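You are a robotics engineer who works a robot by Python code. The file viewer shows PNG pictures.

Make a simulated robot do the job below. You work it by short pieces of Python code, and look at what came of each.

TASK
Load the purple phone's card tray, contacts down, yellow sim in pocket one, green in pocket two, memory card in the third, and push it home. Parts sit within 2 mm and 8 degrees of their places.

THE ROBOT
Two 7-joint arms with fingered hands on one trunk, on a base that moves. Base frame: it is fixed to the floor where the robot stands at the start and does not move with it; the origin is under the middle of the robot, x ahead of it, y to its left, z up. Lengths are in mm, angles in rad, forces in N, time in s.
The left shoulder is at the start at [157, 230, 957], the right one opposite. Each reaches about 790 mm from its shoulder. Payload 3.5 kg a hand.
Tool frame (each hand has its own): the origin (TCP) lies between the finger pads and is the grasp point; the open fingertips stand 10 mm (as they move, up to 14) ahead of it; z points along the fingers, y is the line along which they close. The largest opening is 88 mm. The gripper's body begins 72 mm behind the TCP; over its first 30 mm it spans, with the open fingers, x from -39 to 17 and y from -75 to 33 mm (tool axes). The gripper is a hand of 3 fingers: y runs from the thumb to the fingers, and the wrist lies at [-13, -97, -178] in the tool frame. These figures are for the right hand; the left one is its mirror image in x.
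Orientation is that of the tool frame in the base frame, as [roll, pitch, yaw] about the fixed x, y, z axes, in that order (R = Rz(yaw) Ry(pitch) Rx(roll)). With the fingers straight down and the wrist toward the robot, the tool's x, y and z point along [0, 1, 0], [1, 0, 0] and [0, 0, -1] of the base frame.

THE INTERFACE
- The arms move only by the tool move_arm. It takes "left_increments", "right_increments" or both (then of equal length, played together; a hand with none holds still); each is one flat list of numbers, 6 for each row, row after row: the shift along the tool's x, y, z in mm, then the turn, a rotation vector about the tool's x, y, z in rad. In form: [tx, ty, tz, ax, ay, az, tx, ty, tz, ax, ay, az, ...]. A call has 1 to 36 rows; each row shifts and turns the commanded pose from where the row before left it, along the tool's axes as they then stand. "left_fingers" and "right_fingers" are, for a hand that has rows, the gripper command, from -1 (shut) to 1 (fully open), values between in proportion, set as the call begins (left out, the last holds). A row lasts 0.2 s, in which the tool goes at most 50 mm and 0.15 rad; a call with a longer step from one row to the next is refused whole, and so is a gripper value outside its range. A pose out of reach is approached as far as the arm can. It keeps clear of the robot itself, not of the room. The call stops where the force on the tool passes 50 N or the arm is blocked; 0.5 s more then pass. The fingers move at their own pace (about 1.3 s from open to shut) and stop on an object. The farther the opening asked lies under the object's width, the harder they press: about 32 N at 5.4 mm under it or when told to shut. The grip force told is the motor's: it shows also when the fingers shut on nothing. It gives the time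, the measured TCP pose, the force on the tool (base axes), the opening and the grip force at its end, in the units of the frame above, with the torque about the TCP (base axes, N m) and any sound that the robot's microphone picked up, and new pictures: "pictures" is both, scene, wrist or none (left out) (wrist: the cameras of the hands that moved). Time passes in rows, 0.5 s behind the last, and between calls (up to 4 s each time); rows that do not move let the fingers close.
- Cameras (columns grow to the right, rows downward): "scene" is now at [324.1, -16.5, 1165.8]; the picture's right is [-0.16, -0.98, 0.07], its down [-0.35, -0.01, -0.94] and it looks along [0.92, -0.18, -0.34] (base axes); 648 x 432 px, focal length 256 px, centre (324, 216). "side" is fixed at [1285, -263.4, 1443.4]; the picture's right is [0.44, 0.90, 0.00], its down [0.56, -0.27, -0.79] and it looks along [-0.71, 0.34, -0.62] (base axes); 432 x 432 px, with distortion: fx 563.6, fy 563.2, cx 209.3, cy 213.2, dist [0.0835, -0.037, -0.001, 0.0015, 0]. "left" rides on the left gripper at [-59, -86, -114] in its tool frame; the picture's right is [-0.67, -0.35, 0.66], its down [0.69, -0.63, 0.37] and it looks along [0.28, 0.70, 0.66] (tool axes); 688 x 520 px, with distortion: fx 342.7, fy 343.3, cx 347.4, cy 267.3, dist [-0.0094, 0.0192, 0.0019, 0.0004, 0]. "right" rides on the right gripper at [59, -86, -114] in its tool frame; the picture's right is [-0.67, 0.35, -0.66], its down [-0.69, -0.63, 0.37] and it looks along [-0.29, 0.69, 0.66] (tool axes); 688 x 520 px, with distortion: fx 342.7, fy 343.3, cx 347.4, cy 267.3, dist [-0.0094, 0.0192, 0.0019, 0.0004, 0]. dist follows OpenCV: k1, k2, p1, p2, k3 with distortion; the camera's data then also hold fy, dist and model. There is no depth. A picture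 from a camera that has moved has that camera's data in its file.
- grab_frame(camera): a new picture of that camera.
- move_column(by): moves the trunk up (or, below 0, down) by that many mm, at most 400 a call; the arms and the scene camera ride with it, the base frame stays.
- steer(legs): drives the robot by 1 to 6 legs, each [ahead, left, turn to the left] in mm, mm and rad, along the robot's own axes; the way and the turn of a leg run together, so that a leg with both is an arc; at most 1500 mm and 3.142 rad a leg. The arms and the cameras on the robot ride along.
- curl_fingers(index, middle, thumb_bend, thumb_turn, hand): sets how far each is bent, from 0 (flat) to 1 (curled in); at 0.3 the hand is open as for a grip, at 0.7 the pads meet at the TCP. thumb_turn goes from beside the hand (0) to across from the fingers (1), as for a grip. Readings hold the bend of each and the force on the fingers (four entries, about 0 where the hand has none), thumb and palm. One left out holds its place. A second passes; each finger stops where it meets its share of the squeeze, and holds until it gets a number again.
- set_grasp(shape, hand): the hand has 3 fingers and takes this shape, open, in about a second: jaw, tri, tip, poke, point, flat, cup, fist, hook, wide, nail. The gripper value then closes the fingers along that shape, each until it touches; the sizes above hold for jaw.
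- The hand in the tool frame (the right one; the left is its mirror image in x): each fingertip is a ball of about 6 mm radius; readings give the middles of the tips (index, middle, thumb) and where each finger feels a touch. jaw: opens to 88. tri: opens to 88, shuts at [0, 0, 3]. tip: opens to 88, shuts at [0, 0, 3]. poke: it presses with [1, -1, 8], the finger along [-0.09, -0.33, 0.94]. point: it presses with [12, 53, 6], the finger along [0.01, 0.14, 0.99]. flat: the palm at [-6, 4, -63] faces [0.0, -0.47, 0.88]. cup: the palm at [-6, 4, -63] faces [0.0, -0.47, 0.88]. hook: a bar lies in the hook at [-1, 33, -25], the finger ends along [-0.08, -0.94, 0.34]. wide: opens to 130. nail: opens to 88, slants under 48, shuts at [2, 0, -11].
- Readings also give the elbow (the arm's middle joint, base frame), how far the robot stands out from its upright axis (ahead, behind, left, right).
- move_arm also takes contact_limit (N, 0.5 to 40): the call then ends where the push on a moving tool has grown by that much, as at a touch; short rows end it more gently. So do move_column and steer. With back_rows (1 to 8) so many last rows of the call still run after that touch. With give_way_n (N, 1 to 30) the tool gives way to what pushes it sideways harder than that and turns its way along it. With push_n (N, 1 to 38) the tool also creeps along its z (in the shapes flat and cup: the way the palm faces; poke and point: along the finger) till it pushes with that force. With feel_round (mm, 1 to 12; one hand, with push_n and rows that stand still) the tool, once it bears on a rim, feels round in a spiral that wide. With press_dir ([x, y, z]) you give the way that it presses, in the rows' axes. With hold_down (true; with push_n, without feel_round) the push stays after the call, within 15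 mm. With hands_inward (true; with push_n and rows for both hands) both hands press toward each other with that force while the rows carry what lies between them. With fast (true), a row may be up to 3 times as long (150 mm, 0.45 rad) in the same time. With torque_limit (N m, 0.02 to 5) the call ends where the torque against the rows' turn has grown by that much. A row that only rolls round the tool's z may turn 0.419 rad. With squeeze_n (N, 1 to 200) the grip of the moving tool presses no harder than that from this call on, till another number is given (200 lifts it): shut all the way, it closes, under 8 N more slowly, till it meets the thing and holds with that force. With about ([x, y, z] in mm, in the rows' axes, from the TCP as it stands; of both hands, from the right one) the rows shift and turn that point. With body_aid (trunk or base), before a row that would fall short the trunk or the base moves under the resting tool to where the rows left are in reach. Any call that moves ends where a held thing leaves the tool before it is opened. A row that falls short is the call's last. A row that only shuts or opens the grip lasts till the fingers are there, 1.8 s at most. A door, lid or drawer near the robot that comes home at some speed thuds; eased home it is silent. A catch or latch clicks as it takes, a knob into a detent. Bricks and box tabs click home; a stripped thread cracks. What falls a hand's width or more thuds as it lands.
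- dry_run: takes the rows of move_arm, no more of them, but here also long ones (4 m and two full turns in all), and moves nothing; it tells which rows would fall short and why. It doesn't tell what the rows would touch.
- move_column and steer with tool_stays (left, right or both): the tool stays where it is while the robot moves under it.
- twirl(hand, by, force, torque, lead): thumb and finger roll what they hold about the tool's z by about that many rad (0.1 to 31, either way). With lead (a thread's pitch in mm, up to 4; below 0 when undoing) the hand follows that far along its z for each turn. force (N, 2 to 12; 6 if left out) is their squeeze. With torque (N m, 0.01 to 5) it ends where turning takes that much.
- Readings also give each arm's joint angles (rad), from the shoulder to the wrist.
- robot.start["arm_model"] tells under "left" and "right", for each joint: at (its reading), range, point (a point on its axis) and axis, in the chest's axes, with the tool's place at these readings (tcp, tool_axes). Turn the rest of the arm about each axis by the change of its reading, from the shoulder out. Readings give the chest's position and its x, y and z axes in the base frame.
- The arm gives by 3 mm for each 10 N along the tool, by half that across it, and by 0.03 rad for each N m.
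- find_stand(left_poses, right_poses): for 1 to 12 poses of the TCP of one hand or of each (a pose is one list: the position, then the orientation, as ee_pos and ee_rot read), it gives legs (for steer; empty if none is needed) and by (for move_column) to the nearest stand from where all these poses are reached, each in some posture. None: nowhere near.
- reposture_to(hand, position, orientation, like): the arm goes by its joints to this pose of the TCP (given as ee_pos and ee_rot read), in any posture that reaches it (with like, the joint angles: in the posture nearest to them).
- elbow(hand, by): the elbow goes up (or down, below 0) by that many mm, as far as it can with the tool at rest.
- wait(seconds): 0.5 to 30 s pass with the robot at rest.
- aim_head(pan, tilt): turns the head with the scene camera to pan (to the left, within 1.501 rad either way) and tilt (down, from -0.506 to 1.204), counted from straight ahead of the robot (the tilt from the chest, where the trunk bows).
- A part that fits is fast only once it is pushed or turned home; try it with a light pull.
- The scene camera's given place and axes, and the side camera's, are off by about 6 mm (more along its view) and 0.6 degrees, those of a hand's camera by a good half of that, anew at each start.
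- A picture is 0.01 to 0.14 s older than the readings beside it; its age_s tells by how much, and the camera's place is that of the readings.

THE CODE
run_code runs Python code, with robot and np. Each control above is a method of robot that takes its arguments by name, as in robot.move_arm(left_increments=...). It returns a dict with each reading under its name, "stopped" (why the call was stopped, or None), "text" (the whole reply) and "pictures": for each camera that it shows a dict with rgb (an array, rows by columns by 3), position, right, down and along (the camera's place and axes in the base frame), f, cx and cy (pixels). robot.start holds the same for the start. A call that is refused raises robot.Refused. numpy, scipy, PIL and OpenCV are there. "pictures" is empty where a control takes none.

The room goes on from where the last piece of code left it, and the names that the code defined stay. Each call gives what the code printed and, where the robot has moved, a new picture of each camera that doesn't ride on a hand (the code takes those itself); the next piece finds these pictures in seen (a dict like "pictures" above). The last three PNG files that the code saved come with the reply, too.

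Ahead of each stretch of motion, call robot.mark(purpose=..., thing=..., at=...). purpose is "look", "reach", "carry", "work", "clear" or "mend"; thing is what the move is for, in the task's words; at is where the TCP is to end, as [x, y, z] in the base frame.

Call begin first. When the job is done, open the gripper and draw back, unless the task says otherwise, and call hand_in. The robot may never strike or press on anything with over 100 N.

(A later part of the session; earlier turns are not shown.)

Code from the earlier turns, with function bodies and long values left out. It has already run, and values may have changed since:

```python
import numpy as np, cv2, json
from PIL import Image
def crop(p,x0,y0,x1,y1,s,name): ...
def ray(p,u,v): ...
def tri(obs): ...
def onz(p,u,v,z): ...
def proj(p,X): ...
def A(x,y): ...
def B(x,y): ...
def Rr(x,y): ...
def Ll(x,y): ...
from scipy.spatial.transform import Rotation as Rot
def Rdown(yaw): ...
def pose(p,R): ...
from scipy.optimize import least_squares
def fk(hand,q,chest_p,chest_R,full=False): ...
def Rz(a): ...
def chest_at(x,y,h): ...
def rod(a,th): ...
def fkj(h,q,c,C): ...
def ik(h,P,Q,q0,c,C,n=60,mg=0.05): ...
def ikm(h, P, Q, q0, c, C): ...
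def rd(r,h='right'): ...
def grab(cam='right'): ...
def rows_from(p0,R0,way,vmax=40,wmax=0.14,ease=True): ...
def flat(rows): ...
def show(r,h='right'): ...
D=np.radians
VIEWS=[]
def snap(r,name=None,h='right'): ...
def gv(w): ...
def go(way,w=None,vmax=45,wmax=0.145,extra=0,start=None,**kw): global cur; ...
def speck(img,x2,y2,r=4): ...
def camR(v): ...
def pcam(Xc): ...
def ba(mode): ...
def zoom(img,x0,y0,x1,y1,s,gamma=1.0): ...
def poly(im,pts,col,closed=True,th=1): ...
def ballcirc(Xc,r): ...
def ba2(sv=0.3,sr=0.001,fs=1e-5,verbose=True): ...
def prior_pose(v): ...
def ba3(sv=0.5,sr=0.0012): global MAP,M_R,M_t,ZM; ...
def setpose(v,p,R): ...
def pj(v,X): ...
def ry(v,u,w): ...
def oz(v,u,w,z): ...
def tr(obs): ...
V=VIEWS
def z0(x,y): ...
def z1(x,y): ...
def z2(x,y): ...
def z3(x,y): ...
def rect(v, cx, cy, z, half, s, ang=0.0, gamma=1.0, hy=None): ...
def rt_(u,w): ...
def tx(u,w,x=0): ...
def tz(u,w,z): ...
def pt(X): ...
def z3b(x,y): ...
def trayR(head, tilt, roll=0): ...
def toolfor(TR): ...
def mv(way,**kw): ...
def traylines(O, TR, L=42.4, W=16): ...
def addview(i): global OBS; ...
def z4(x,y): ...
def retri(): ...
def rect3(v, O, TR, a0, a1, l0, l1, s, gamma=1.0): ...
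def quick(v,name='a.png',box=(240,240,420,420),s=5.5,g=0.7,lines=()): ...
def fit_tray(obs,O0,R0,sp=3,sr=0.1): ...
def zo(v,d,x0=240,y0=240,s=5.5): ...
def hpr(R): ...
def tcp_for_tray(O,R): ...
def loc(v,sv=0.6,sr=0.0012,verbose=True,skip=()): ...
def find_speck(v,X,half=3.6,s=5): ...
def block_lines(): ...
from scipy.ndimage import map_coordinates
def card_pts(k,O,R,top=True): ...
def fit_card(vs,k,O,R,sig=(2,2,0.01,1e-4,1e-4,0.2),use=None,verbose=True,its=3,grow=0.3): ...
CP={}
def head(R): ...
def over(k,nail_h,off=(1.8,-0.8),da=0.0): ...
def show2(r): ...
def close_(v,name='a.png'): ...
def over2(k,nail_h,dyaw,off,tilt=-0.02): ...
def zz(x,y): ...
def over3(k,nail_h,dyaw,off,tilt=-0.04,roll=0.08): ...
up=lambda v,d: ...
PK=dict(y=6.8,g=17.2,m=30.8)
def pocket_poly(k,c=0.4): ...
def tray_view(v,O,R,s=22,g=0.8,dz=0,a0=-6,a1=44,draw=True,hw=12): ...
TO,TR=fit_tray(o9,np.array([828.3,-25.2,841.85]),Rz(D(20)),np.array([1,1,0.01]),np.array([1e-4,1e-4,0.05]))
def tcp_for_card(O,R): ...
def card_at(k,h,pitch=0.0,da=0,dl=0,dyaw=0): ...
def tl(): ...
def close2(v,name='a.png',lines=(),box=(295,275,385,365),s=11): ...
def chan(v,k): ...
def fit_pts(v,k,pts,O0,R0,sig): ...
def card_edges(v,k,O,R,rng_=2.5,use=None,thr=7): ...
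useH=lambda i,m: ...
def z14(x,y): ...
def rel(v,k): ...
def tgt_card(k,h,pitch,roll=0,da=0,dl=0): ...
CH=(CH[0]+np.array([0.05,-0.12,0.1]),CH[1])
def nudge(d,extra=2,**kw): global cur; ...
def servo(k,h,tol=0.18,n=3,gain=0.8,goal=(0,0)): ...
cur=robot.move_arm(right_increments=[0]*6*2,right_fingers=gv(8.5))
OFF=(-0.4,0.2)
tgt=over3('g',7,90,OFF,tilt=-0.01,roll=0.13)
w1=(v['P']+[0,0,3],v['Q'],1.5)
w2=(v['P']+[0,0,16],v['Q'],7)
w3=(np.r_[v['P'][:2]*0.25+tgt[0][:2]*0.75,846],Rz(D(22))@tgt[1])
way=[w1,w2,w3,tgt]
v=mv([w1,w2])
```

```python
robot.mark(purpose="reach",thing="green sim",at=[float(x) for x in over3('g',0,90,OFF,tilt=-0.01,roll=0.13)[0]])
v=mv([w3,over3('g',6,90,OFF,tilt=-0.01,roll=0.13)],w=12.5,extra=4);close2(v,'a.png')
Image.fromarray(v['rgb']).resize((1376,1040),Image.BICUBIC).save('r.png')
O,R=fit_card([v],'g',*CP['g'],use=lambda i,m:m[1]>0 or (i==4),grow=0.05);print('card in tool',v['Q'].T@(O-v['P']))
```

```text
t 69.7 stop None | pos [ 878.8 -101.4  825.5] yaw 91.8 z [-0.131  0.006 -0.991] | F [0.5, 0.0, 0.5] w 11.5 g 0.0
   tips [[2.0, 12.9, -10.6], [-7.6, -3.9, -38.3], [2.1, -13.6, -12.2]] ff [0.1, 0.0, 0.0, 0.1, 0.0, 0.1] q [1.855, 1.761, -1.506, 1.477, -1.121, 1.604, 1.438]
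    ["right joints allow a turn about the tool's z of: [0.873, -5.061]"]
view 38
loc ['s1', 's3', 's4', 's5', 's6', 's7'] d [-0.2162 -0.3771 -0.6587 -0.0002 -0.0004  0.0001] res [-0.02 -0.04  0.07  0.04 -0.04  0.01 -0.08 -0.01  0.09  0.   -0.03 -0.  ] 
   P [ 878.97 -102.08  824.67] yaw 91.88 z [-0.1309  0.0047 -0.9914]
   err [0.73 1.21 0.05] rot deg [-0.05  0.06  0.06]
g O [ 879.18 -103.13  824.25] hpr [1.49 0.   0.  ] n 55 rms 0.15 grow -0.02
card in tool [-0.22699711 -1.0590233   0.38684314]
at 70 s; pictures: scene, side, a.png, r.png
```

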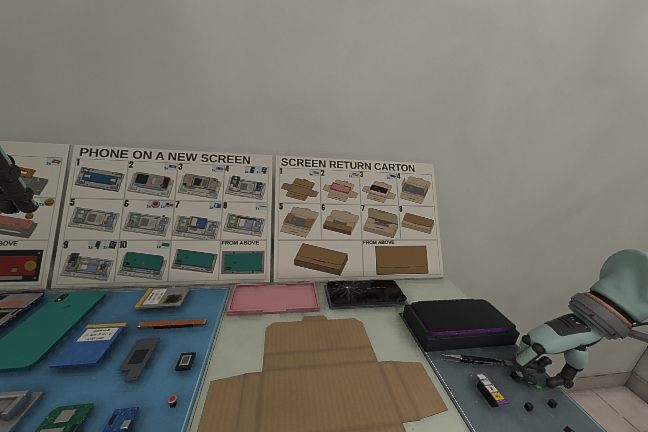

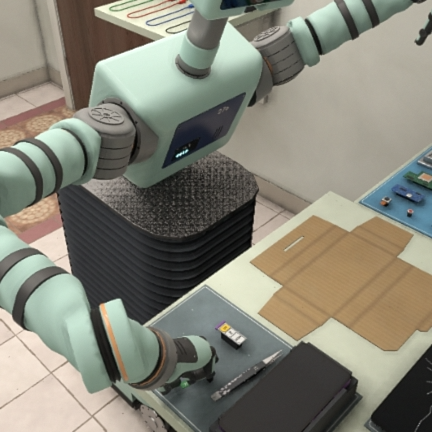

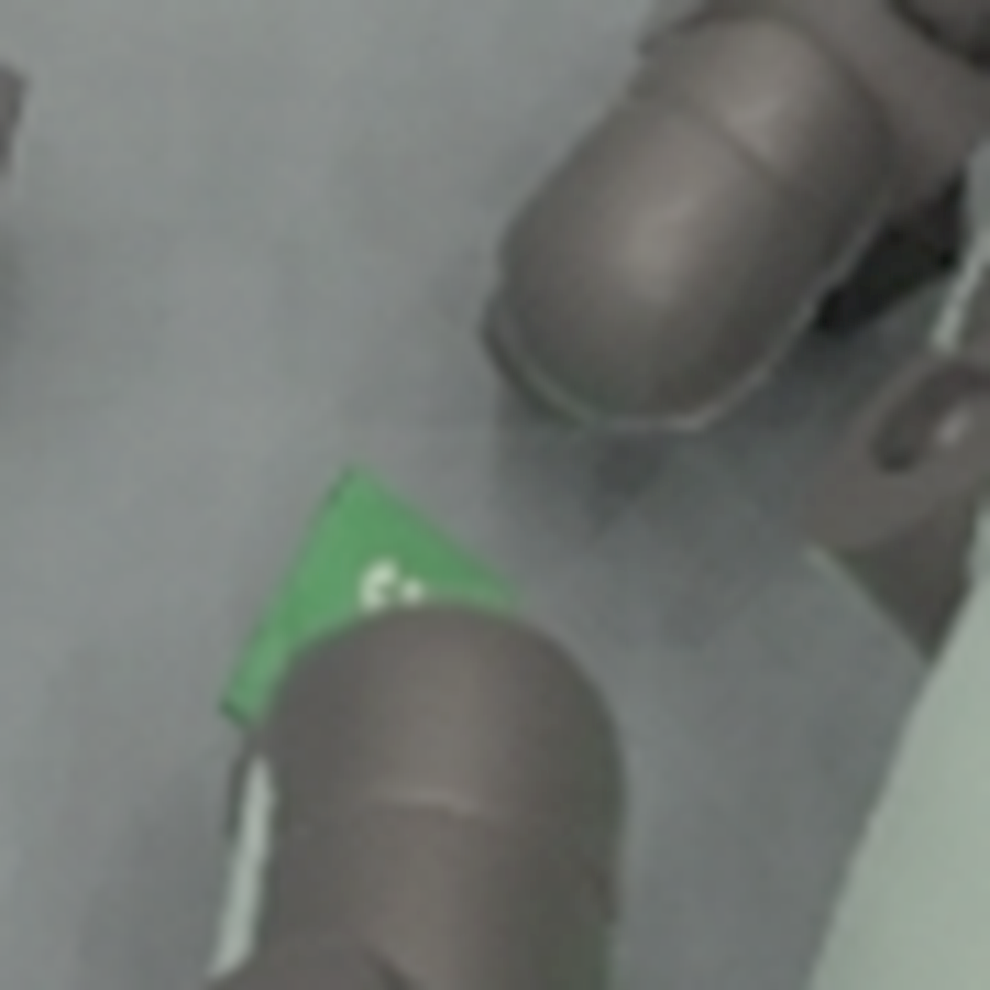

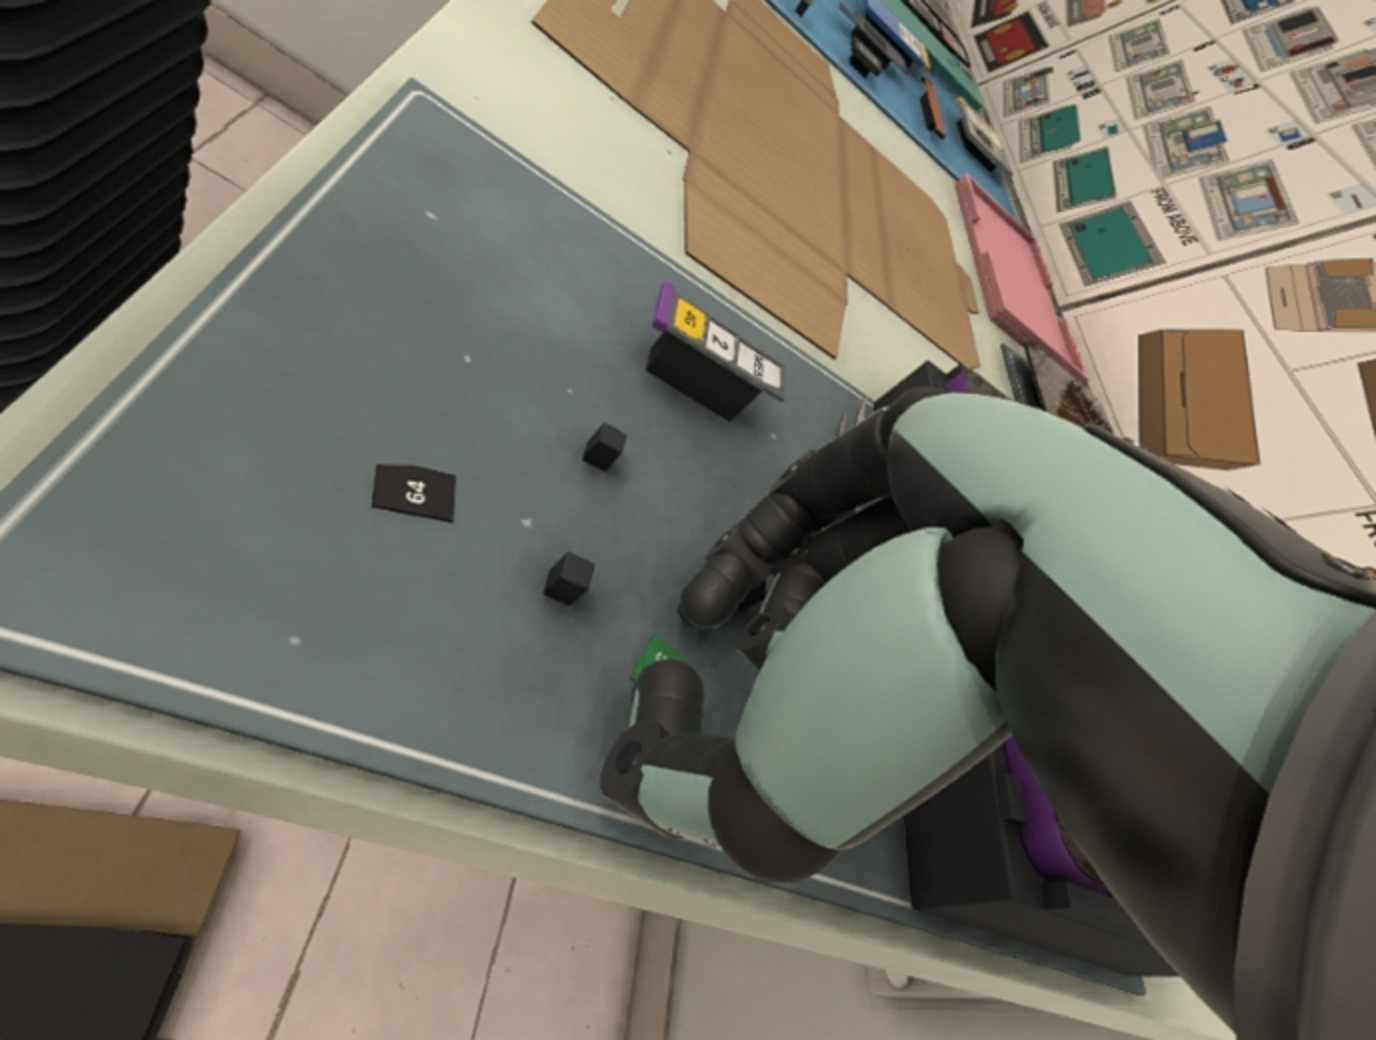

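```python
def descend(k,dyaw,OFF,tilt=-0.01,roll=0.13,push=4,h=0.3):
    global cur
    v=VIEWS[-1];t=over3(k,h,dyaw,OFF,tilt=tilt,roll=roll)
    mid=np.r_[t[0][:2],(t[0][2]*2+v['P'][2])/3]
    go([(mid,t[1],4),(t[0],t[1],2)],start=(v['P'],v['Q']))
    cur=robot.move_arm(right_increments=[0]*6*4,push_n=push);show2(cur)
    v=snap(cur);loc(v);return v
v=descend('g',90,OFF);close2(v,'a.png')
O,R=fit_card([v],'g',*CP['g'],use=lambda i,m:m[1]>0 or (i==4),grow=0.05);print('card in tool',v['Q'].T@(O-v['P']))
```

```text
t 70.6 stop None | pos [ 879.  -102.8  818.8] yaw 91.8 z [-0.131  0.006 -0.991] | F [0.3, -0.2, -0.3] w 11.5 g 0.1
   tips [[2.0, 12.9, -10.6], [-7.6, -3.9, -38.3], [2.1, -13.6, -12.2]] ff [0.0, 0.0, 0.0, 0.0, 0.1, 0.1] q [1.843, 1.763, -1.508, 1.484, -1.112, 1.588, 1.436]
    ["right joints allow a turn about the tool's z of: [0.873, -5.061]"]
t 71.7 stop None | pos [ 878.3 -102.3  818.3] yaw 91.8 z [-0.131  0.006 -0.991] | F [-0.3, 0.3, 4.1] w 12.7 g 0.0
   tips [[1.5, 11.9, -9.6], [-7.6, -3.9, -38.3], [2.1, -13.6, -12.2]] ff [1.6, 0.1, 0.2, 0.1, 2.2, 0.0] q [1.838, 1.763, -1.51, 1.485, -1.107, 1.581, 1.436]
    ["right joints allow a turn about the tool's z of: [0.873, -5.061]"]
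   touch [[2.1, 10.7, -5.2], None, [-1.0, -7.4, -5.6]] meanF [-0.05, 0.11, 2.21] bend [0.73, 0.93, 0.5, 1.0]
view 39
loc ['s1', 's3', 's4', 's5', 's6', 's7'] d [-0.5064 -0.0755 -0.5435 -0.0006 -0.0002 -0.0002] res [-0.01  0.03 -0.02  0.03 -0.02  0.01 -0.04 -0.04  0.07  0.05 -0.01 -0.05] 
   P [ 877.35 -102.08  817.78] yaw 91.88 z [-0.1305  0.005  -0.9914]
g O [ 879.21 -103.21  824.25] hpr [ 1.72 -0.   -0.  ] n 58 rms 0.12 grow -0.01
card in tool [-0.95897357 -1.13101108 -6.66079636]
at 72 s; pictures: scene, side, a.png
```

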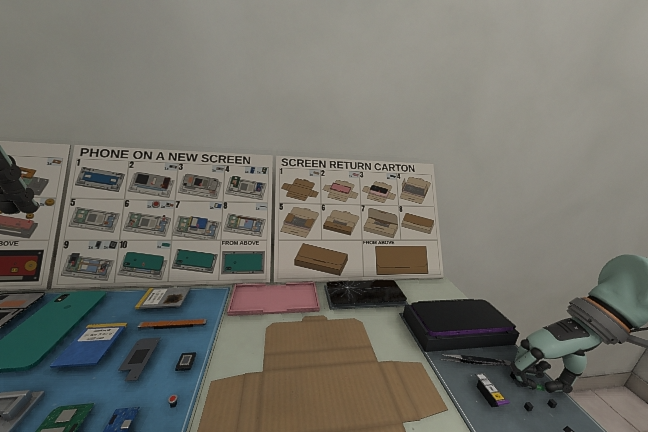

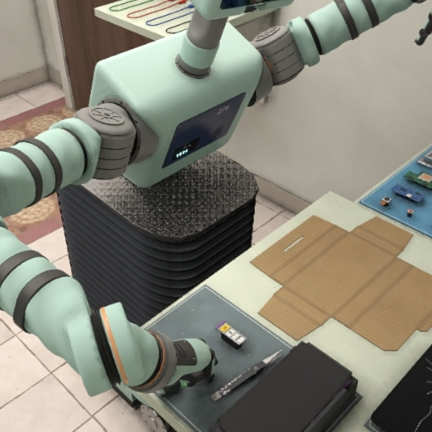

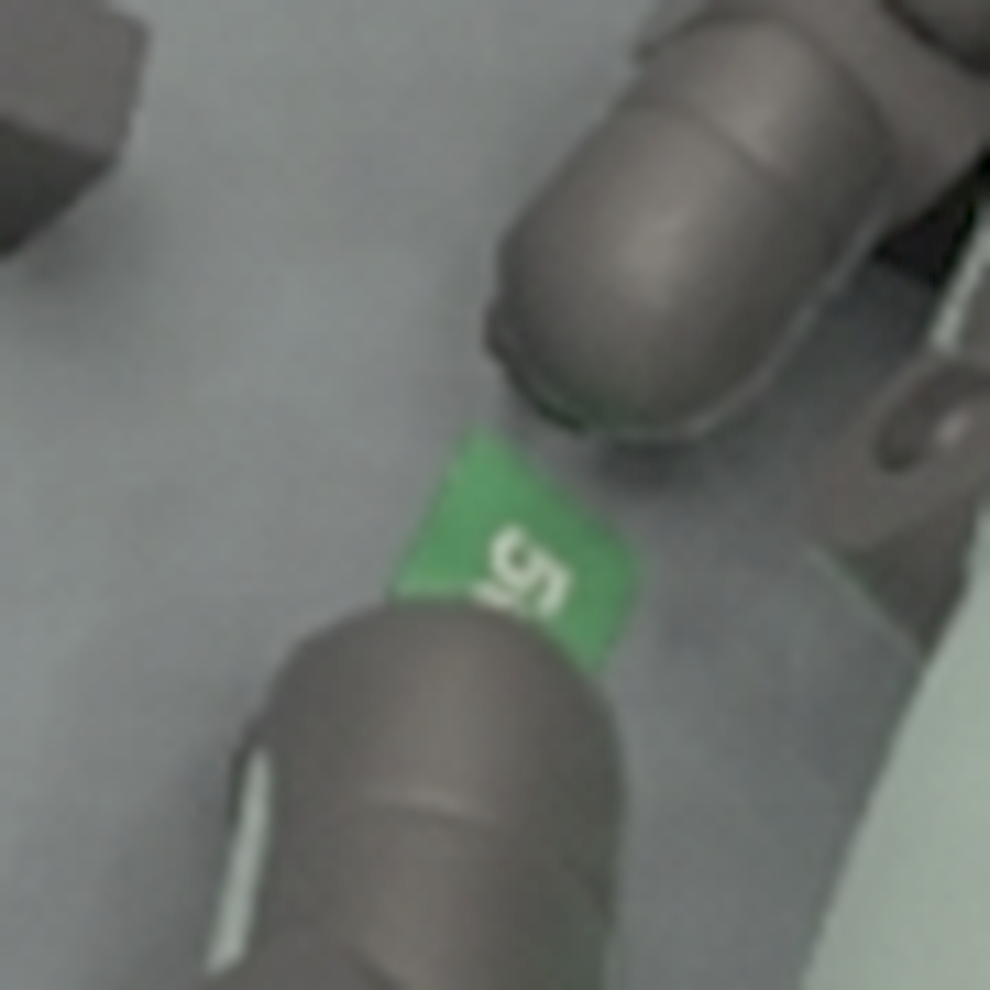

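```python
cur=robot.move_arm(right_increments=[0]*6*5,push_n=6,right_fingers=gv(6.5),squeeze_n=4);show2(cur)
v=snap(cur);loc(v);close2(v,'a.png',box=(305,290,365,345),s=17)
useG=lambda i,m:(i==0) or (i==4 and m[1]>1) or (i==1 and m[1]>3.5)
O,R=fit_card([v],'g',*CP['g'],use=useG,grow=0.05);print('card in tool',v['Q'].T@(O-v['P']))
```

```text
t 73.3 stop None | pos [ 877.4 -102.7  817.4] yaw 91.8 z [-0.129  0.006 -0.992] | F [0.9, 0.3, 6.9] w 10.0 g 4.2
   tips [[3.9, 9.4, -11.5], [-6.9, -2.9, -45.6], [2.6, -11.1, -12.3]] ff [6.2, 0.0, 0.0, 0.1, 5.6, 0.0] q [1.834, 1.763, -1.508, 1.485, -1.105, 1.578, 1.435]
    ["right joints allow a turn about the tool's z of: [0.873, -5.061]"]
   touch [[-0.6, 7.4, -5.7], None, [-1.4, -8.2, -6.3]] meanF [0.71, -0.64, 5.37] bend [0.74, 0.98, 0.5, 1.0]
view 40
loc ['s1', 's3', 's4', 's5', 's6', 's7'] d [-0.1014 -0.5763 -0.3759 -0.0003  0.0004 -0.0002] res [-0.07  0.03  0.04  0.01  0.02 -0.03 -0.05 -0.07  0.05  0.08 -0.02 -0.01] 
   P [ 877.1  -102.31  817.06] yaw 91.87 z [-0.1288  0.0057 -0.9917]
g O [ 879.04 -103.51  824.25] hpr [ 1.65 -0.   -0.  ] n 36 rms 0.2 grow -0.01
card in tool [-0.95674301 -1.18989809 -7.38253571]
at 73 s; pictures: scene, side, a.png
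```

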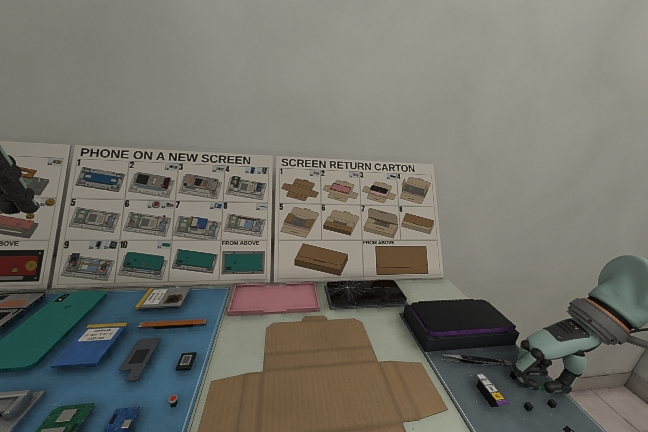

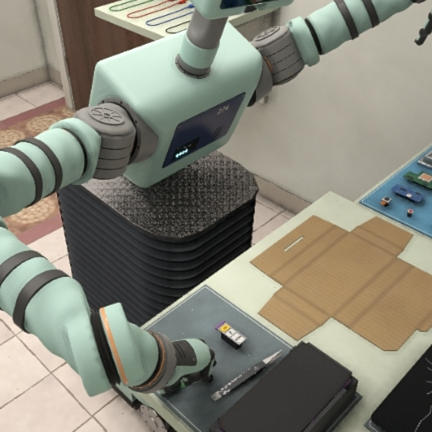

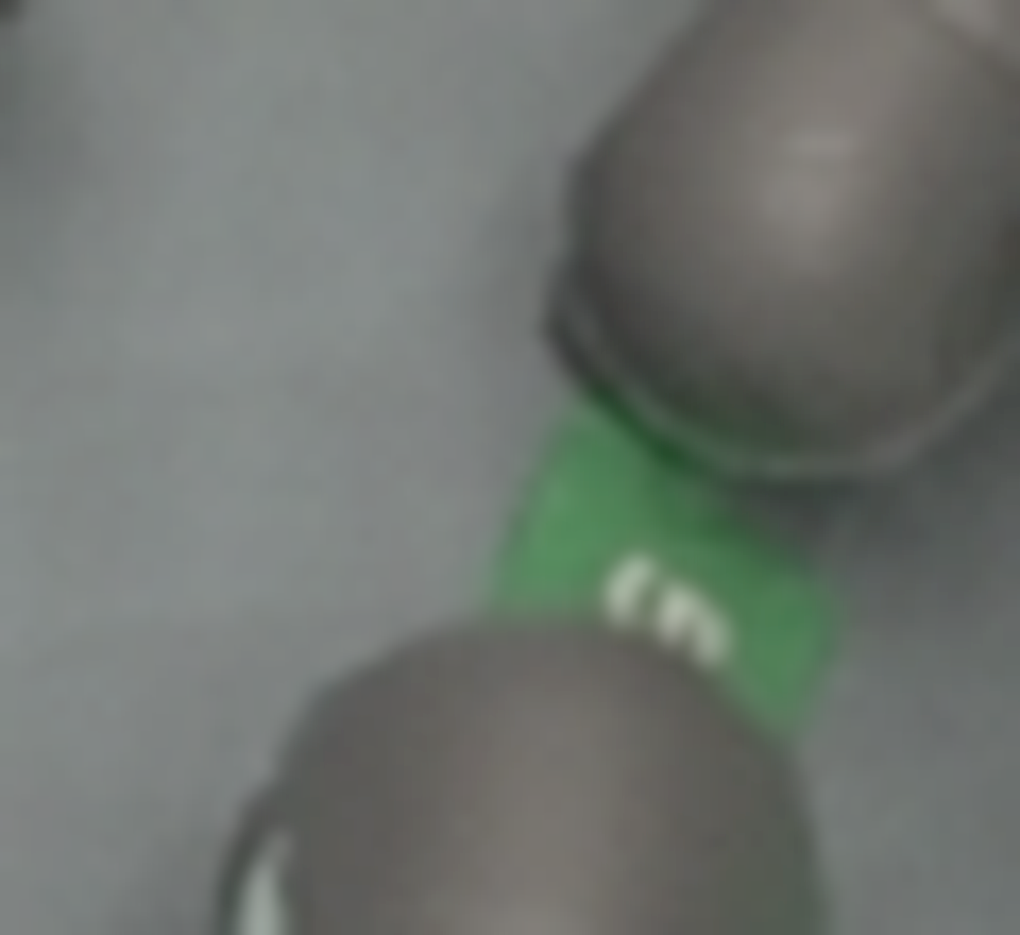

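```python
cur=robot.move_arm(right_increments=[0]*6*6,push_n=1.5,squeeze_n=2.7);show2(cur)
v=snap(cur);loc(v);vg=v
Og,Rg_=fit_card([v],'g',O,R,use=useG,grow=0.05);print('card in tool',v['Q'].T@(Og-v['P']))
robot.mark(purpose="carry",thing="green sim",at=[845,-19,836])
cur=robot.move_arm(right_increments=up(v,0.5)*4+up(v,1.2)*2+[0]*6);show2(cur)
v=snap(cur);loc(v);close2(v,'a.png',box=(305,290,365,345),s=17)
```

```text
t 74.8 stop None | pos [ 878.  -102.6  817.1] yaw 92.0 z [-0.131  0.006 -0.991] | F [-0.9, -0.4, 1.4] w 8.7 g 2.8
   tips [[2.3, 9.6, -10.4], [-7.3, -3.4, -45.0], [2.6, -11.1, -12.3]] ff [2.1, 0.0, 0.0, 0.1, 1.6, 0.0] q [1.836, 1.765, -1.506, 1.487, -1.108, 1.583, 1.436]
    ["right joints allow a turn about the tool's z of: [0.873, -5.061]"]
   touch [[-1.0, 5.8, -5.5], None, [-0.9, -6.9, -6.1]] meanF [-0.28, 0.27, 2.92] bend [0.74, 0.97, 0.5, 1.0]
view 41
loc ['s1', 's3', 's4', 's5', 's6', 's7'] d [-0.2823  0.1262  0.7836 -0.0004 -0.     -0.0008] res [ 0.04  0.07 -0.04  0.03 -0.   -0.01 -0.04 -0.05  0.08  0.04 -0.02 -0.06] 
   P [ 877.25 -102.68  817.67] yaw 91.91 z [-0.1312  0.0047 -0.9913]
g O [ 879.27 -103.52  824.25] hpr [ 1.97 -0.   -0.  ] n 37 rms 0.09 grow 0.03
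card in tool [-1.11532343 -0.84250903 -6.78636807]
t 76.2 stop None | pos [ 877.5 -102.4  821.4] yaw 91.8 z [-0.131  0.006 -0.991] | F [0.3, 1.2, -0.3] w 8.3 g 2.6
   tips [[2.2, 9.9, -9.4], [-7.3, -3.4, -45.0], [2.6, -11.1, -12.3]] ff [1.6, 0.0, 0.0, 0.0, 1.7, 0.0] q [1.841, 1.768, -1.501, 1.489, -1.115, 1.592, 1.44]
    ["right joints allow a turn about the tool's z of: [0.873, -5.061]"]
   touch [[-1.0, 6.5, -6.1], None, [-1.0, -6.9, -4.8]] meanF None bend [0.74, 0.97, 0.5, 1.0]
view 42
loc ['s1', 's3', 's4', 's5', 's6', 's7'] d [-0.1108 -0.019   0.5376  0.0005 -0.0003 -0.0001] res [ 0.01 -0.09  0.06  0.05 -0.02 -0.01 -0.03 -0.03  0.04  0.05 -0.04 -0.  ] 
   P [ 876.74 -102.51  821.53] yaw 91.87 z [-0.1307  0.0056 -0.9914]
at 76 s; pictures: scene, side, a.png
```

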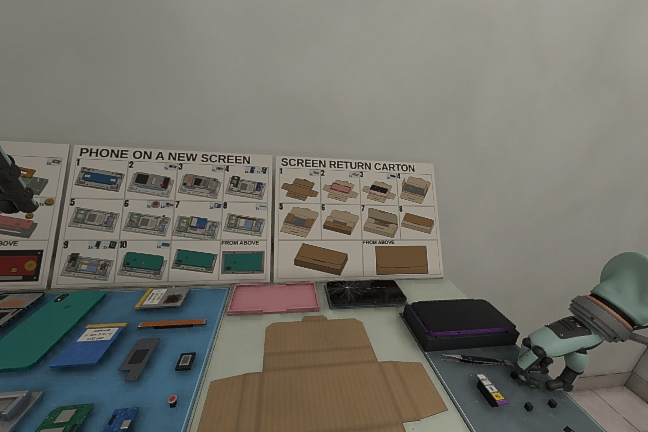

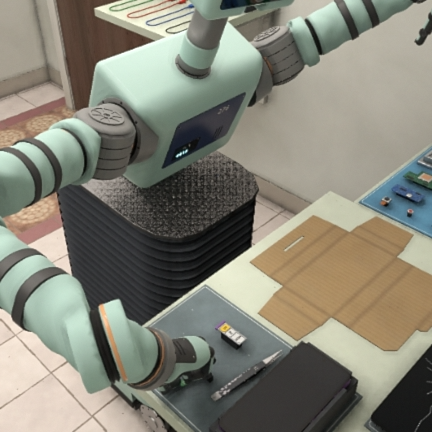

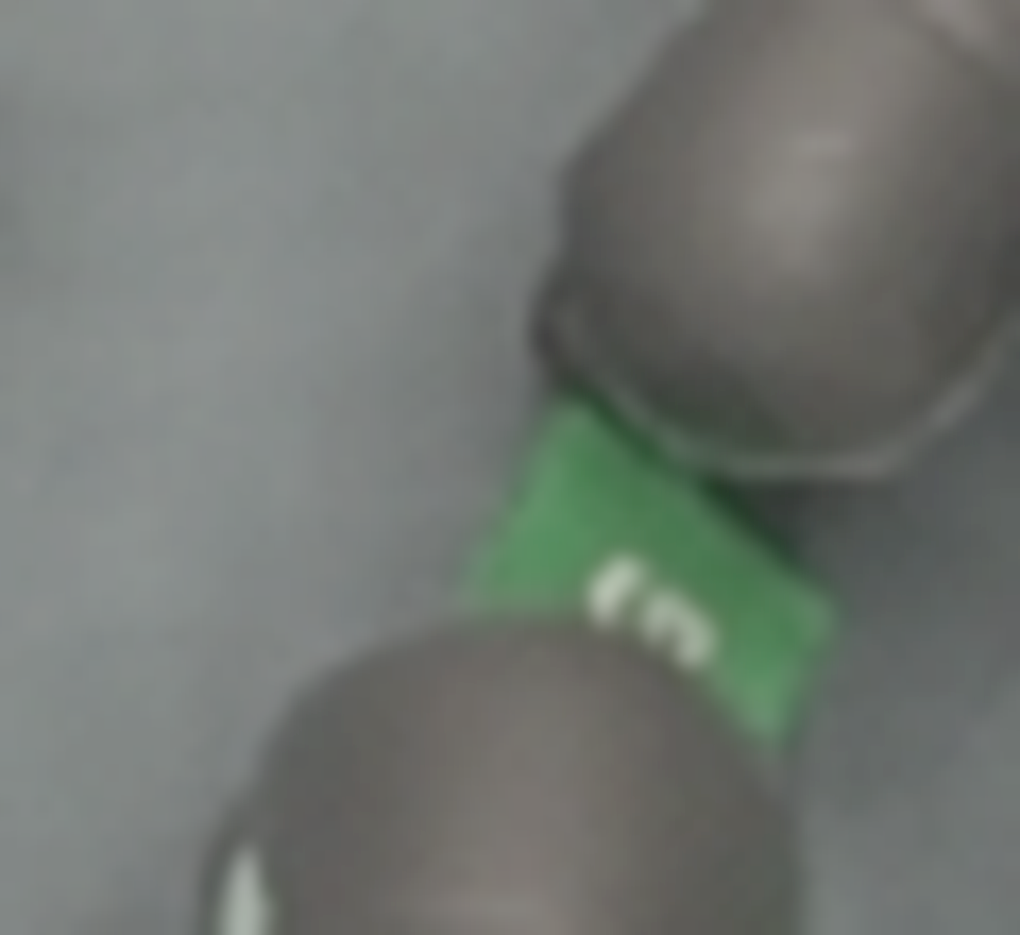

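```python
v=V[-1];Ot=vg['Q'].T@(Og-vg['P']);Rt=vg['Q'].T@Rg_
useG=lambda i,m:(i==0 and m[0]>0.5) or (i==4 and 1.5<m[1]<5.2) or (i==1 and m[1]>3.5)
O,R=fit_card([vg],'g',Og,Rg_,use=useG,grow=0.05);print((vg['Q'].T@(O-vg['P'])).round(2))
O,R=fit_card([v],'g',v['P']+v['Q']@Ot,v['Q']@Rt,sig=(.2,.2,.3,.02,.03,.02),use=useG,grow=0.05)
CH=(v['Q'].T@(O-v['P']),v['Q'].T@R);print(CH[0].round(2))
TO=TO+TR@np.array([0.12,0.08,-0.05])
tgt=tgt_card('g',5,0,0)
way=[(v['P']+[0,0,8],v['Q'],8),(v['P']+[-5,12,24],Rz(D(4))@v['Q'],14),(tgt[0]+[4,-10,5],Rz(D(-3))@tgt[1],16),tgt+(5,)]
v=mv(way,wmax=0.12,extra=3);show2(cur)
O,R=fit_card([v],'g',v['P']+v['Q']@CH[0],v['Q']@CH[1],sig=(.2,.2,.1,.02,.03,.02),use=useG,grow=0.05);print((v['Q'].T@(O-v['P'])).round(2))
rel(v,'g')
held=lambda v,k:[card_pts(k,v['P']+v['Q']@CH[0],v['Q']@CH[1])]
close2(v,'a.png',box=(295,280,375,360),s=12);close2(v,'b.png',tl()+held(v,'g'),box=(295,280,375,360),s=12)
```

```text
g O [ 879.24 -103.5   824.25] hpr [ 1.47 -0.   -0.  ] n 26 rms 0.09 grow 0.02
[-1.09 -0.82 -6.78]
g O [ 878.67 -103.39  828.02] hpr [ 1.96  1.73 -0.01] n 26 rms 0.07 grow 0.02
[-1.04 -0.89 -6.69]
t 79.1 stop None | pos [839.7 -19.8 841.6] yaw 109.4 z [-0.159 -0.044 -0.986] | F [-0.3, 0.1, 0.0] w 8.3 g 2.4
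   tips [[2.2, 9.9, -9.4], [-7.3, -3.4, -45.0], [2.6, -11.1, -12.3]] ff [1.6, 0.0, 0.0, 0.1, 1.6, 0.1] q [1.904, 1.614, -1.426, 1.588, -1.194, 1.721, 1.429]
    ["right joints allow a turn about the tool's z of: [1.047, -4.887]"]
view 43
loc ['s3', 's4', 's5', 's6'] d [ 0.4065  0.6124 -0.3131  0.0001 -0.0001 -0.0006] res [ 0.11  0.03 -0.03 -0.06 -0.05  0.03 -0.    0.  ] 
   P [840.76 -18.47 841.27] yaw 109.44 z [-0.159  -0.0448 -0.9863]
   err [-1.42  0.32  0.19] rot deg [-0.05  0.27 -0.26]
t 79.1 stop None | pos [839.7 -19.8 841.6] yaw 109.4 z [-0.159 -0.044 -0.986] | F [-0.3, 0.1, 0.0] w 8.3 g 2.4
   tips [[2.2, 9.9, -9.4], [-7.3, -3.4, -45.0], [2.6, -11.1, -12.3]] ff [1.6, 0.0, 0.0, 0.1, 1.6, 0.1] q [1.904, 1.614, -1.426, 1.588, -1.194, 1.721, 1.429]
    ["right joints allow a turn about the tool's z of: [1.047, -4.887]"]
   touch [[-1.3, 5.9, -6.4], None, [-0.9, -7.2, -5.4]] meanF [-0.13, -0.09, 0.27] bend [0.74, 0.97, 0.5, 1.0]
g O [843.1  -18.76 847.67] hpr [19.47  0.07 -0.18] n 26 rms 0.09 grow 0.01
[-1.02 -0.98 -6.67]
card vs pocket (along,left,height) [-1.2   0.77  5.18] hpr [-0.26 -0.27  0.04]
at 79 s; pictures: scene, side, a.png, b.png
```

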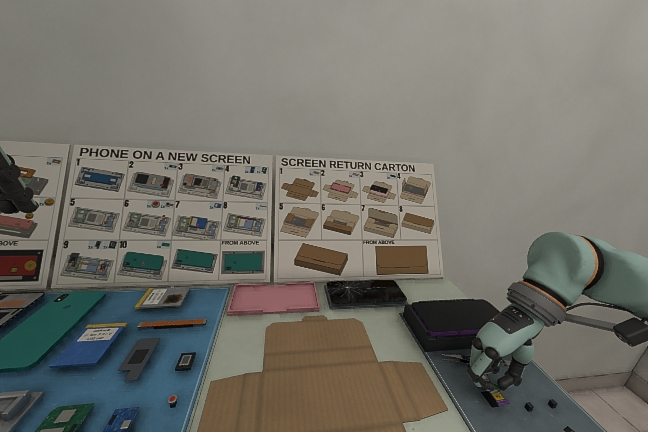

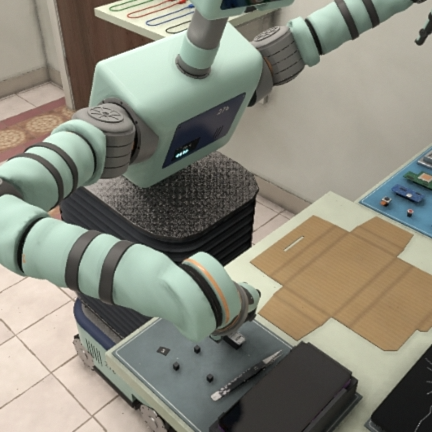

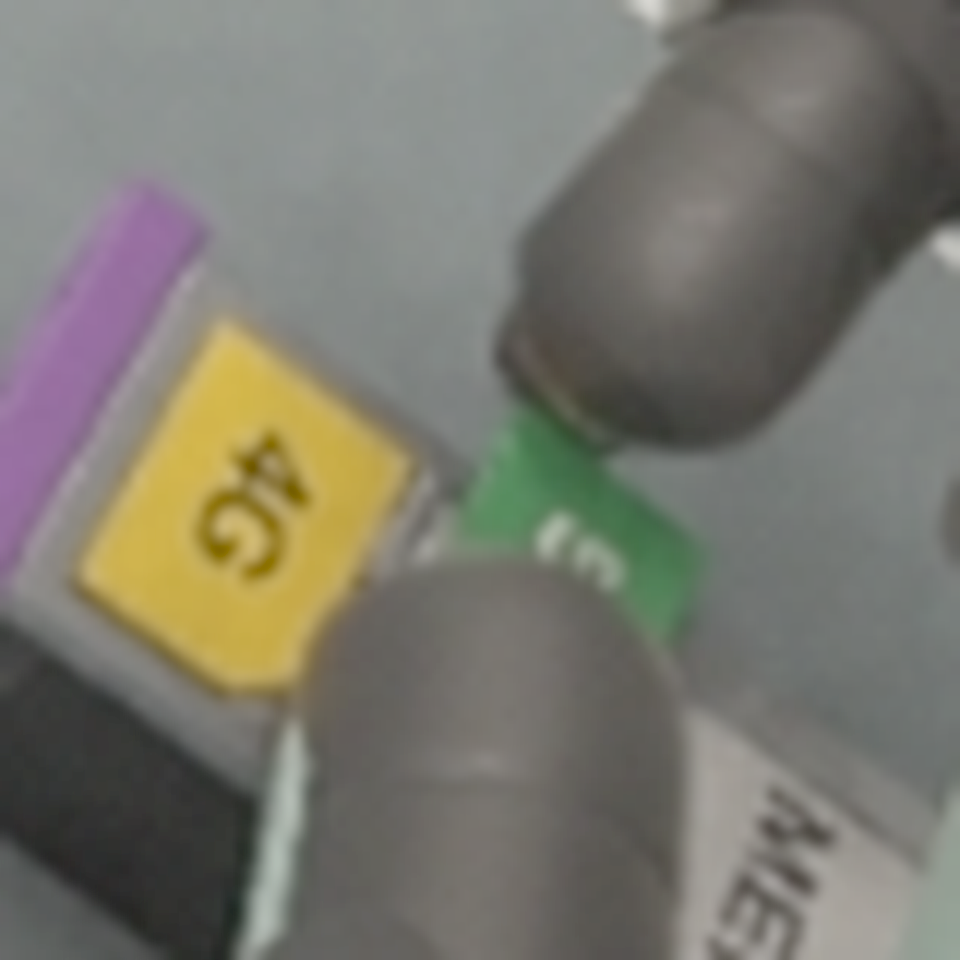

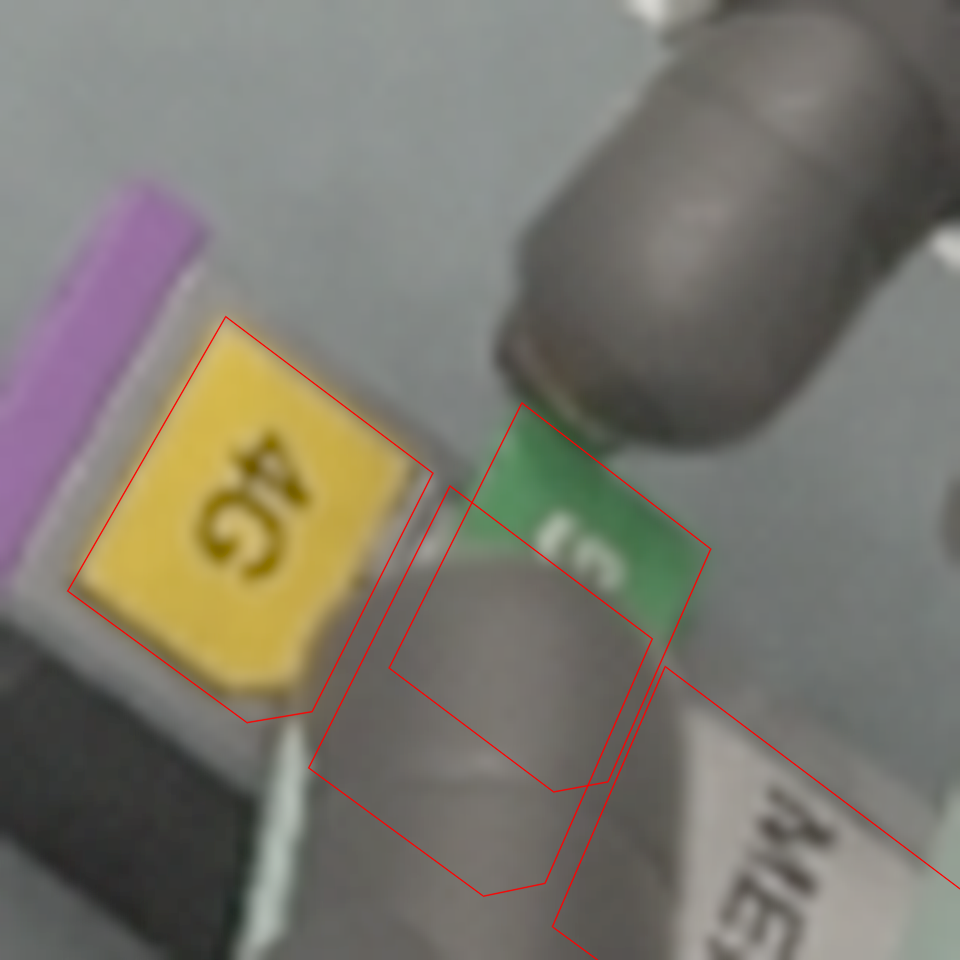

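```python
CH=(v['Q'].T@(O-v['P']),v['Q'].T@R)
Oy0=TO+TR@np.array([6.8,0,0])
def fit_multi(k,items,O,R,sig,its=4,grow=0.05):
    O0,R0=np.array(O,float),R;x=np.zeros(7);sig=np.r_[sig,grow]
    for it in range(its):
        E=[(v,card_edges(v,k,O,R,3 if it==0 else 2,u)) for v,u in items]
        def f(x):
            O=O0+R0@x[:3];R=R0@Rot.from_rotvec(x[3:6]).as_matrix();res=[]
            for v,e in E:
                if not e: continue
                m=np.array([a[0] for a in e]);n=np.array([a[1] for a in e]);p=np.array([a[2] for a in e])
                res.append((((pj(v,O+m@R.T)-p)*n).sum(1)+x[6])/0.3)
            return np.r_[np.concatenate(res),x/sig]
        s=least_squares(f,x,x_scale=sig,loss='soft_l1');x=s.x
        O=O0+R0@x[:3];R=R0@Rot.from_rotvec(x[3:6]).as_matrix()
    print(k,'vs pocket',(TR.T@(O-TO)-[PK[k],0,0]).round(2),'hpr',hpr(TR.T@R),'n',[len(e) for _,e in E],'rms',(np.sqrt(np.mean(s.fun[:-7]**2))*.3).round(2))
    return O,R
u37=lambda i,m:(i in(2,3)) or (m[1]<-1.8)
u43=lambda i,m:(i in(0,3,4)) or (i==1 and m[1]>2)
Oy,Ry=fit_multi('y',[(V[37],u37),(V[38],None),(V[42],None),(V[43],u43)],Oy0,TR,(1,1,1,.1,.1,.1))
for it in([(V[37],u37)],[(V[38],None)],[(V[42],None)],[(V[43],u43)]): fit_multi('y',it,Oy0+[0,0,-0.2],TR,(1,1,.001,.0001,.0001,.1))
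Image.fromarray(np.vstack([tray_view(V[i],TO,TR,s=22,a1=44,hw=10.5,draw=d) for i,d in((42,True),(43,True),(43,False))])).save('a.png')
```

```text
y vs pocket [-0.49  0.24  0.13] hpr [ 0.51 -0.15  0.27] n [37, 101, 101, 81] rms 0.12
y vs pocket [-0.72  0.34 -0.2 ] hpr [ 0.88  0.   -0.  ] n [37] rms 0.1
y vs pocket [-0.34  0.82 -0.2 ] hpr [ 0.9 -0.   0. ] n [101] rms 0.12
y vs pocket [-0.35  0.79 -0.2 ] hpr [ 0.14 -0.    0.  ] n [101] rms 0.11
y vs pocket [-0.38  0.47 -0.2 ] hpr [ 0.34 -0.   -0.  ] n [81] rms 0.06
at 79 s; pictures: a.png
```

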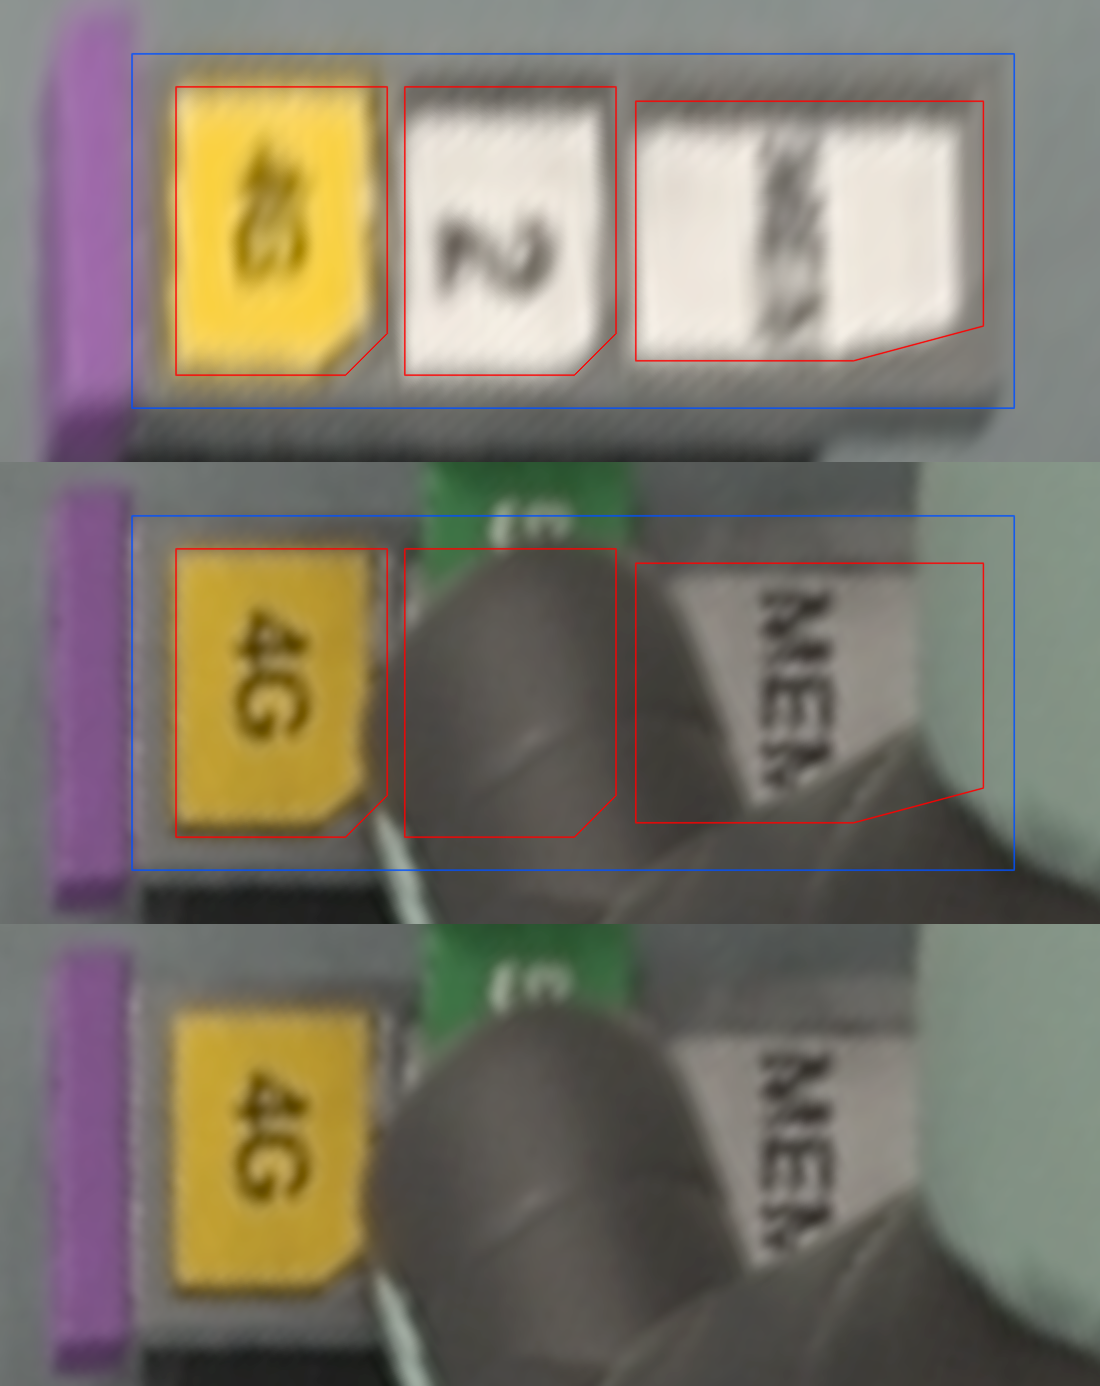

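```python
def pocket_edges(v,k,O,R,c,d,use=None,thr=8):
    pg=pocket_poly(k,c)-[PK[k],0];ch=v['rgb'].astype(float).mean(2);out=[]
    for i in range(5):
        a,b=pg[i],pg[(i+1)%5];L=np.linalg.norm(b-a);t=(b-a)/L;nrm=np.array([-t[1],t[0]])
        if L<4: continue
        if nrm@(a+b)<0:nrm=-nrm
        far_=(R@np.r_[nrm,0])@(v['c']-O)<0   # wall's inner face is seen
        for s in np.arange(1.3,L-1.2,0.5):
            m=np.r_[a+t*s+[PK[k],0],0]
            if use is not None and not use(k,i,m): continue
            mm=m+[0,0,-d*far_]
            p=pj(v,O+R@mm)[0];q=pj(v,O+R@(mm+np.r_[t,0]*.3))[0];o=pj(v,O+R@(mm+np.r_[nrm,0]*.3))[0]
            dd=(q-p)/np.linalg.norm(q-p);n=np.array([-dd[1],dd[0]]);n*=np.sign(n@(o-p))
            ss=np.arange(-2.5,2.51,0.125);pr=map_coordinates(ch,[p[1]+ss*n[1],p[0]+ss*n[0]],order=1)
            g=-(pr[8:]-pr[:-8]);sm=ss[4:-4];j=np.argmax(g)
            if j<2 or j>len(g)-3 or g[j]<thr: continue
            w=np.clip(g-0.5*g[j],0,None)*(np.abs(sm-sm[j])<1.3);e=(w*sm).sum()/w.sum()
            out.append((m-c*np.r_[nrm,0],np.r_[nrm,0],far_,n,p+e*n))
    return out
def fit_pockets(items,O0,R0,sig=(1,1,.3,.03,.15,.15),c0=0.4,d0=0.8):
    x=np.zeros(6);sig=np.array(sig)
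    un=lambda x:(O0+R0@x[:3],R0@Rz(x[3]),c0+x[4],d0+x[5])
    for it in range(3):
        O,R,c,d=un(x);E=[(v,sum([pocket_edges(v,k,O,R,c,d,u) for k in ks],[])) for v,ks,u in items]
        def f(x):
            O,R,c,d=un(x);res=[]
            for v,e in E:
                if not e: continue
                m=np.array([a[0]+c*a[1]+[0,0,-d*a[2]] for a in e]);n=np.array([a[3] for a in e]);p=np.array([a[4] for a in e])
                res.append(((pj(v,O+m@R.T)-p)*n).sum(1)/0.5)
            return np.r_[np.concatenate(res),x/sig]
        s=least_squares(f,x,x_scale=sig,loss='soft_l1',f_scale=0.6);x=s.x
    O,R,c,d=un(x);print('shift',x[:3].round(2),'yaw',np.degrees(x[3]).round(2),'c',round(c,2),'depth',round(d,2),'n',[len(e) for _,e in E],'rms',(np.sqrt(np.mean(s.fun[:-6]**2))*.5).round(2))
    return O,R
fit_pockets([(V[9],'ygm',None)],TO,TR,sig=(1,1,.001,.03,.15,.15))
fit_pockets([(V[42],'gm',None)],TO,TR,sig=(1,1,.001,.03,.15,.15))
u37p=lambda k,i,m:m[1]<-1
fit_pockets([(V[37],'gm',u37p)],TO,TR,sig=(1,1,.001,.03,.05,.05))
fit_pockets([(V[9],'ygm',None),(V[38],'gm',None),(V[42],'gm',None)],TO,TR)
O_,R_n=fit_pockets([(V[37],'gm',u37p),(V[38],'gm',None),(V[42],'gm',None)],TO,TR)
```

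```text
shift [-0.01 -0.01 -0.  ] yaw 0.42 c 0.3 depth 0.81 n [210] rms 0.2
shift [-0.27 -0.27 -0.  ] yaw 0.6 c 0.23 depth 0.66 n [143] rms 0.2
shift [-0.23 -0.45 -0.  ] yaw 1.35 c 0.33 depth 0.81 n [48] rms 0.26
shift [ 0.02  0.17 -0.27] yaw 0.5 c 0.26 depth 0.66 n [209, 147, 147] rms 0.23
shift [-0.21 -0.16 -0.08] yaw 0.65 c 0.23 depth 0.64 n [48, 143, 143] rms 0.21
at 79 s; pictures: none, as the robot has not moved
```

```python
TO=TO+TR@np.array([-0.2,-0.07,0.0]);TR=TR@Rz(D(0.55))
def pocket_poly(k,c=0.3):
    if k=='m': p=np.array([(-7.5-c,5.5+c),(7.5+c,5.5+c),(7.5+c,-4.0-c*.8),(2,-5.5-c),(-7.5-c,-5.5-c)])
    else: p=np.array([(-4.4-c,6.15+c),(4.4+c,6.15+c),(4.4+c,-4.5-c*.4),(2.75+c*.4,-6.15-c),(-4.4-c,-6.15-c)])
    return p+[PK[k],0]
e0=rel(V[-1],'g')
# assume a third of the present error is landing noise, the rest is in the command
v=mv([tgt_card('g',1.2,0,0,da=-0.3*1.0,dl=0.2)],vmax=2,extra=3);e=rel(v,'g');SAMP=[(np.zeros(3),e)]
close2(v,'a.png',box=(305,290,365,345),s=17);close2(v,'b.png',tl()+held(v,'g'),box=(305,290,365,345),s=17)
```

```text
card vs pocket (along,left,height) [-1.02  0.59  5.17] hpr [-0.88  0.07 -0.18]
t 80.4 stop None | pos [843.9 -19.1 838.4] yaw 110.5 z [-0.163 -0.048 -0.986] | F [-0.7, -0.4, 0.0] w 8.3 g 3.0
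   tips [[2.2, 9.9, -9.4], [-7.3, -3.4, -45.0], [2.6, -11.1, -12.3]] ff [1.6, 0.0, 0.0, 0.0, 1.6, 0.1] q [1.897, 1.6, -1.429, 1.571, -1.197, 1.731, 1.401]
    ["right joints allow a turn about the tool's z of: [1.047, -4.887]"]
view 44
loc ['s3', 's4', 's5', 's6'] d [-0.446   0.515  -0.484  -0.     -0.0002 -0.0008] res [ 0.01  0.07  0.   -0.01  0.03 -0.05 -0.04 -0.01] 
   P [842.99 -18.45 836.87] yaw 110.43 z [-0.162  -0.0468 -0.9857]
   err [ 1.44  0.15 -0.43] rot deg [-0.11  0.09  0.1 ]
card vs pocket (along,left,height) [ 1.12 -0.15  0.77] hpr [ 0.1  -0.12 -0.07]
at 80 s; pictures: scene, side, a.png, b.png
```

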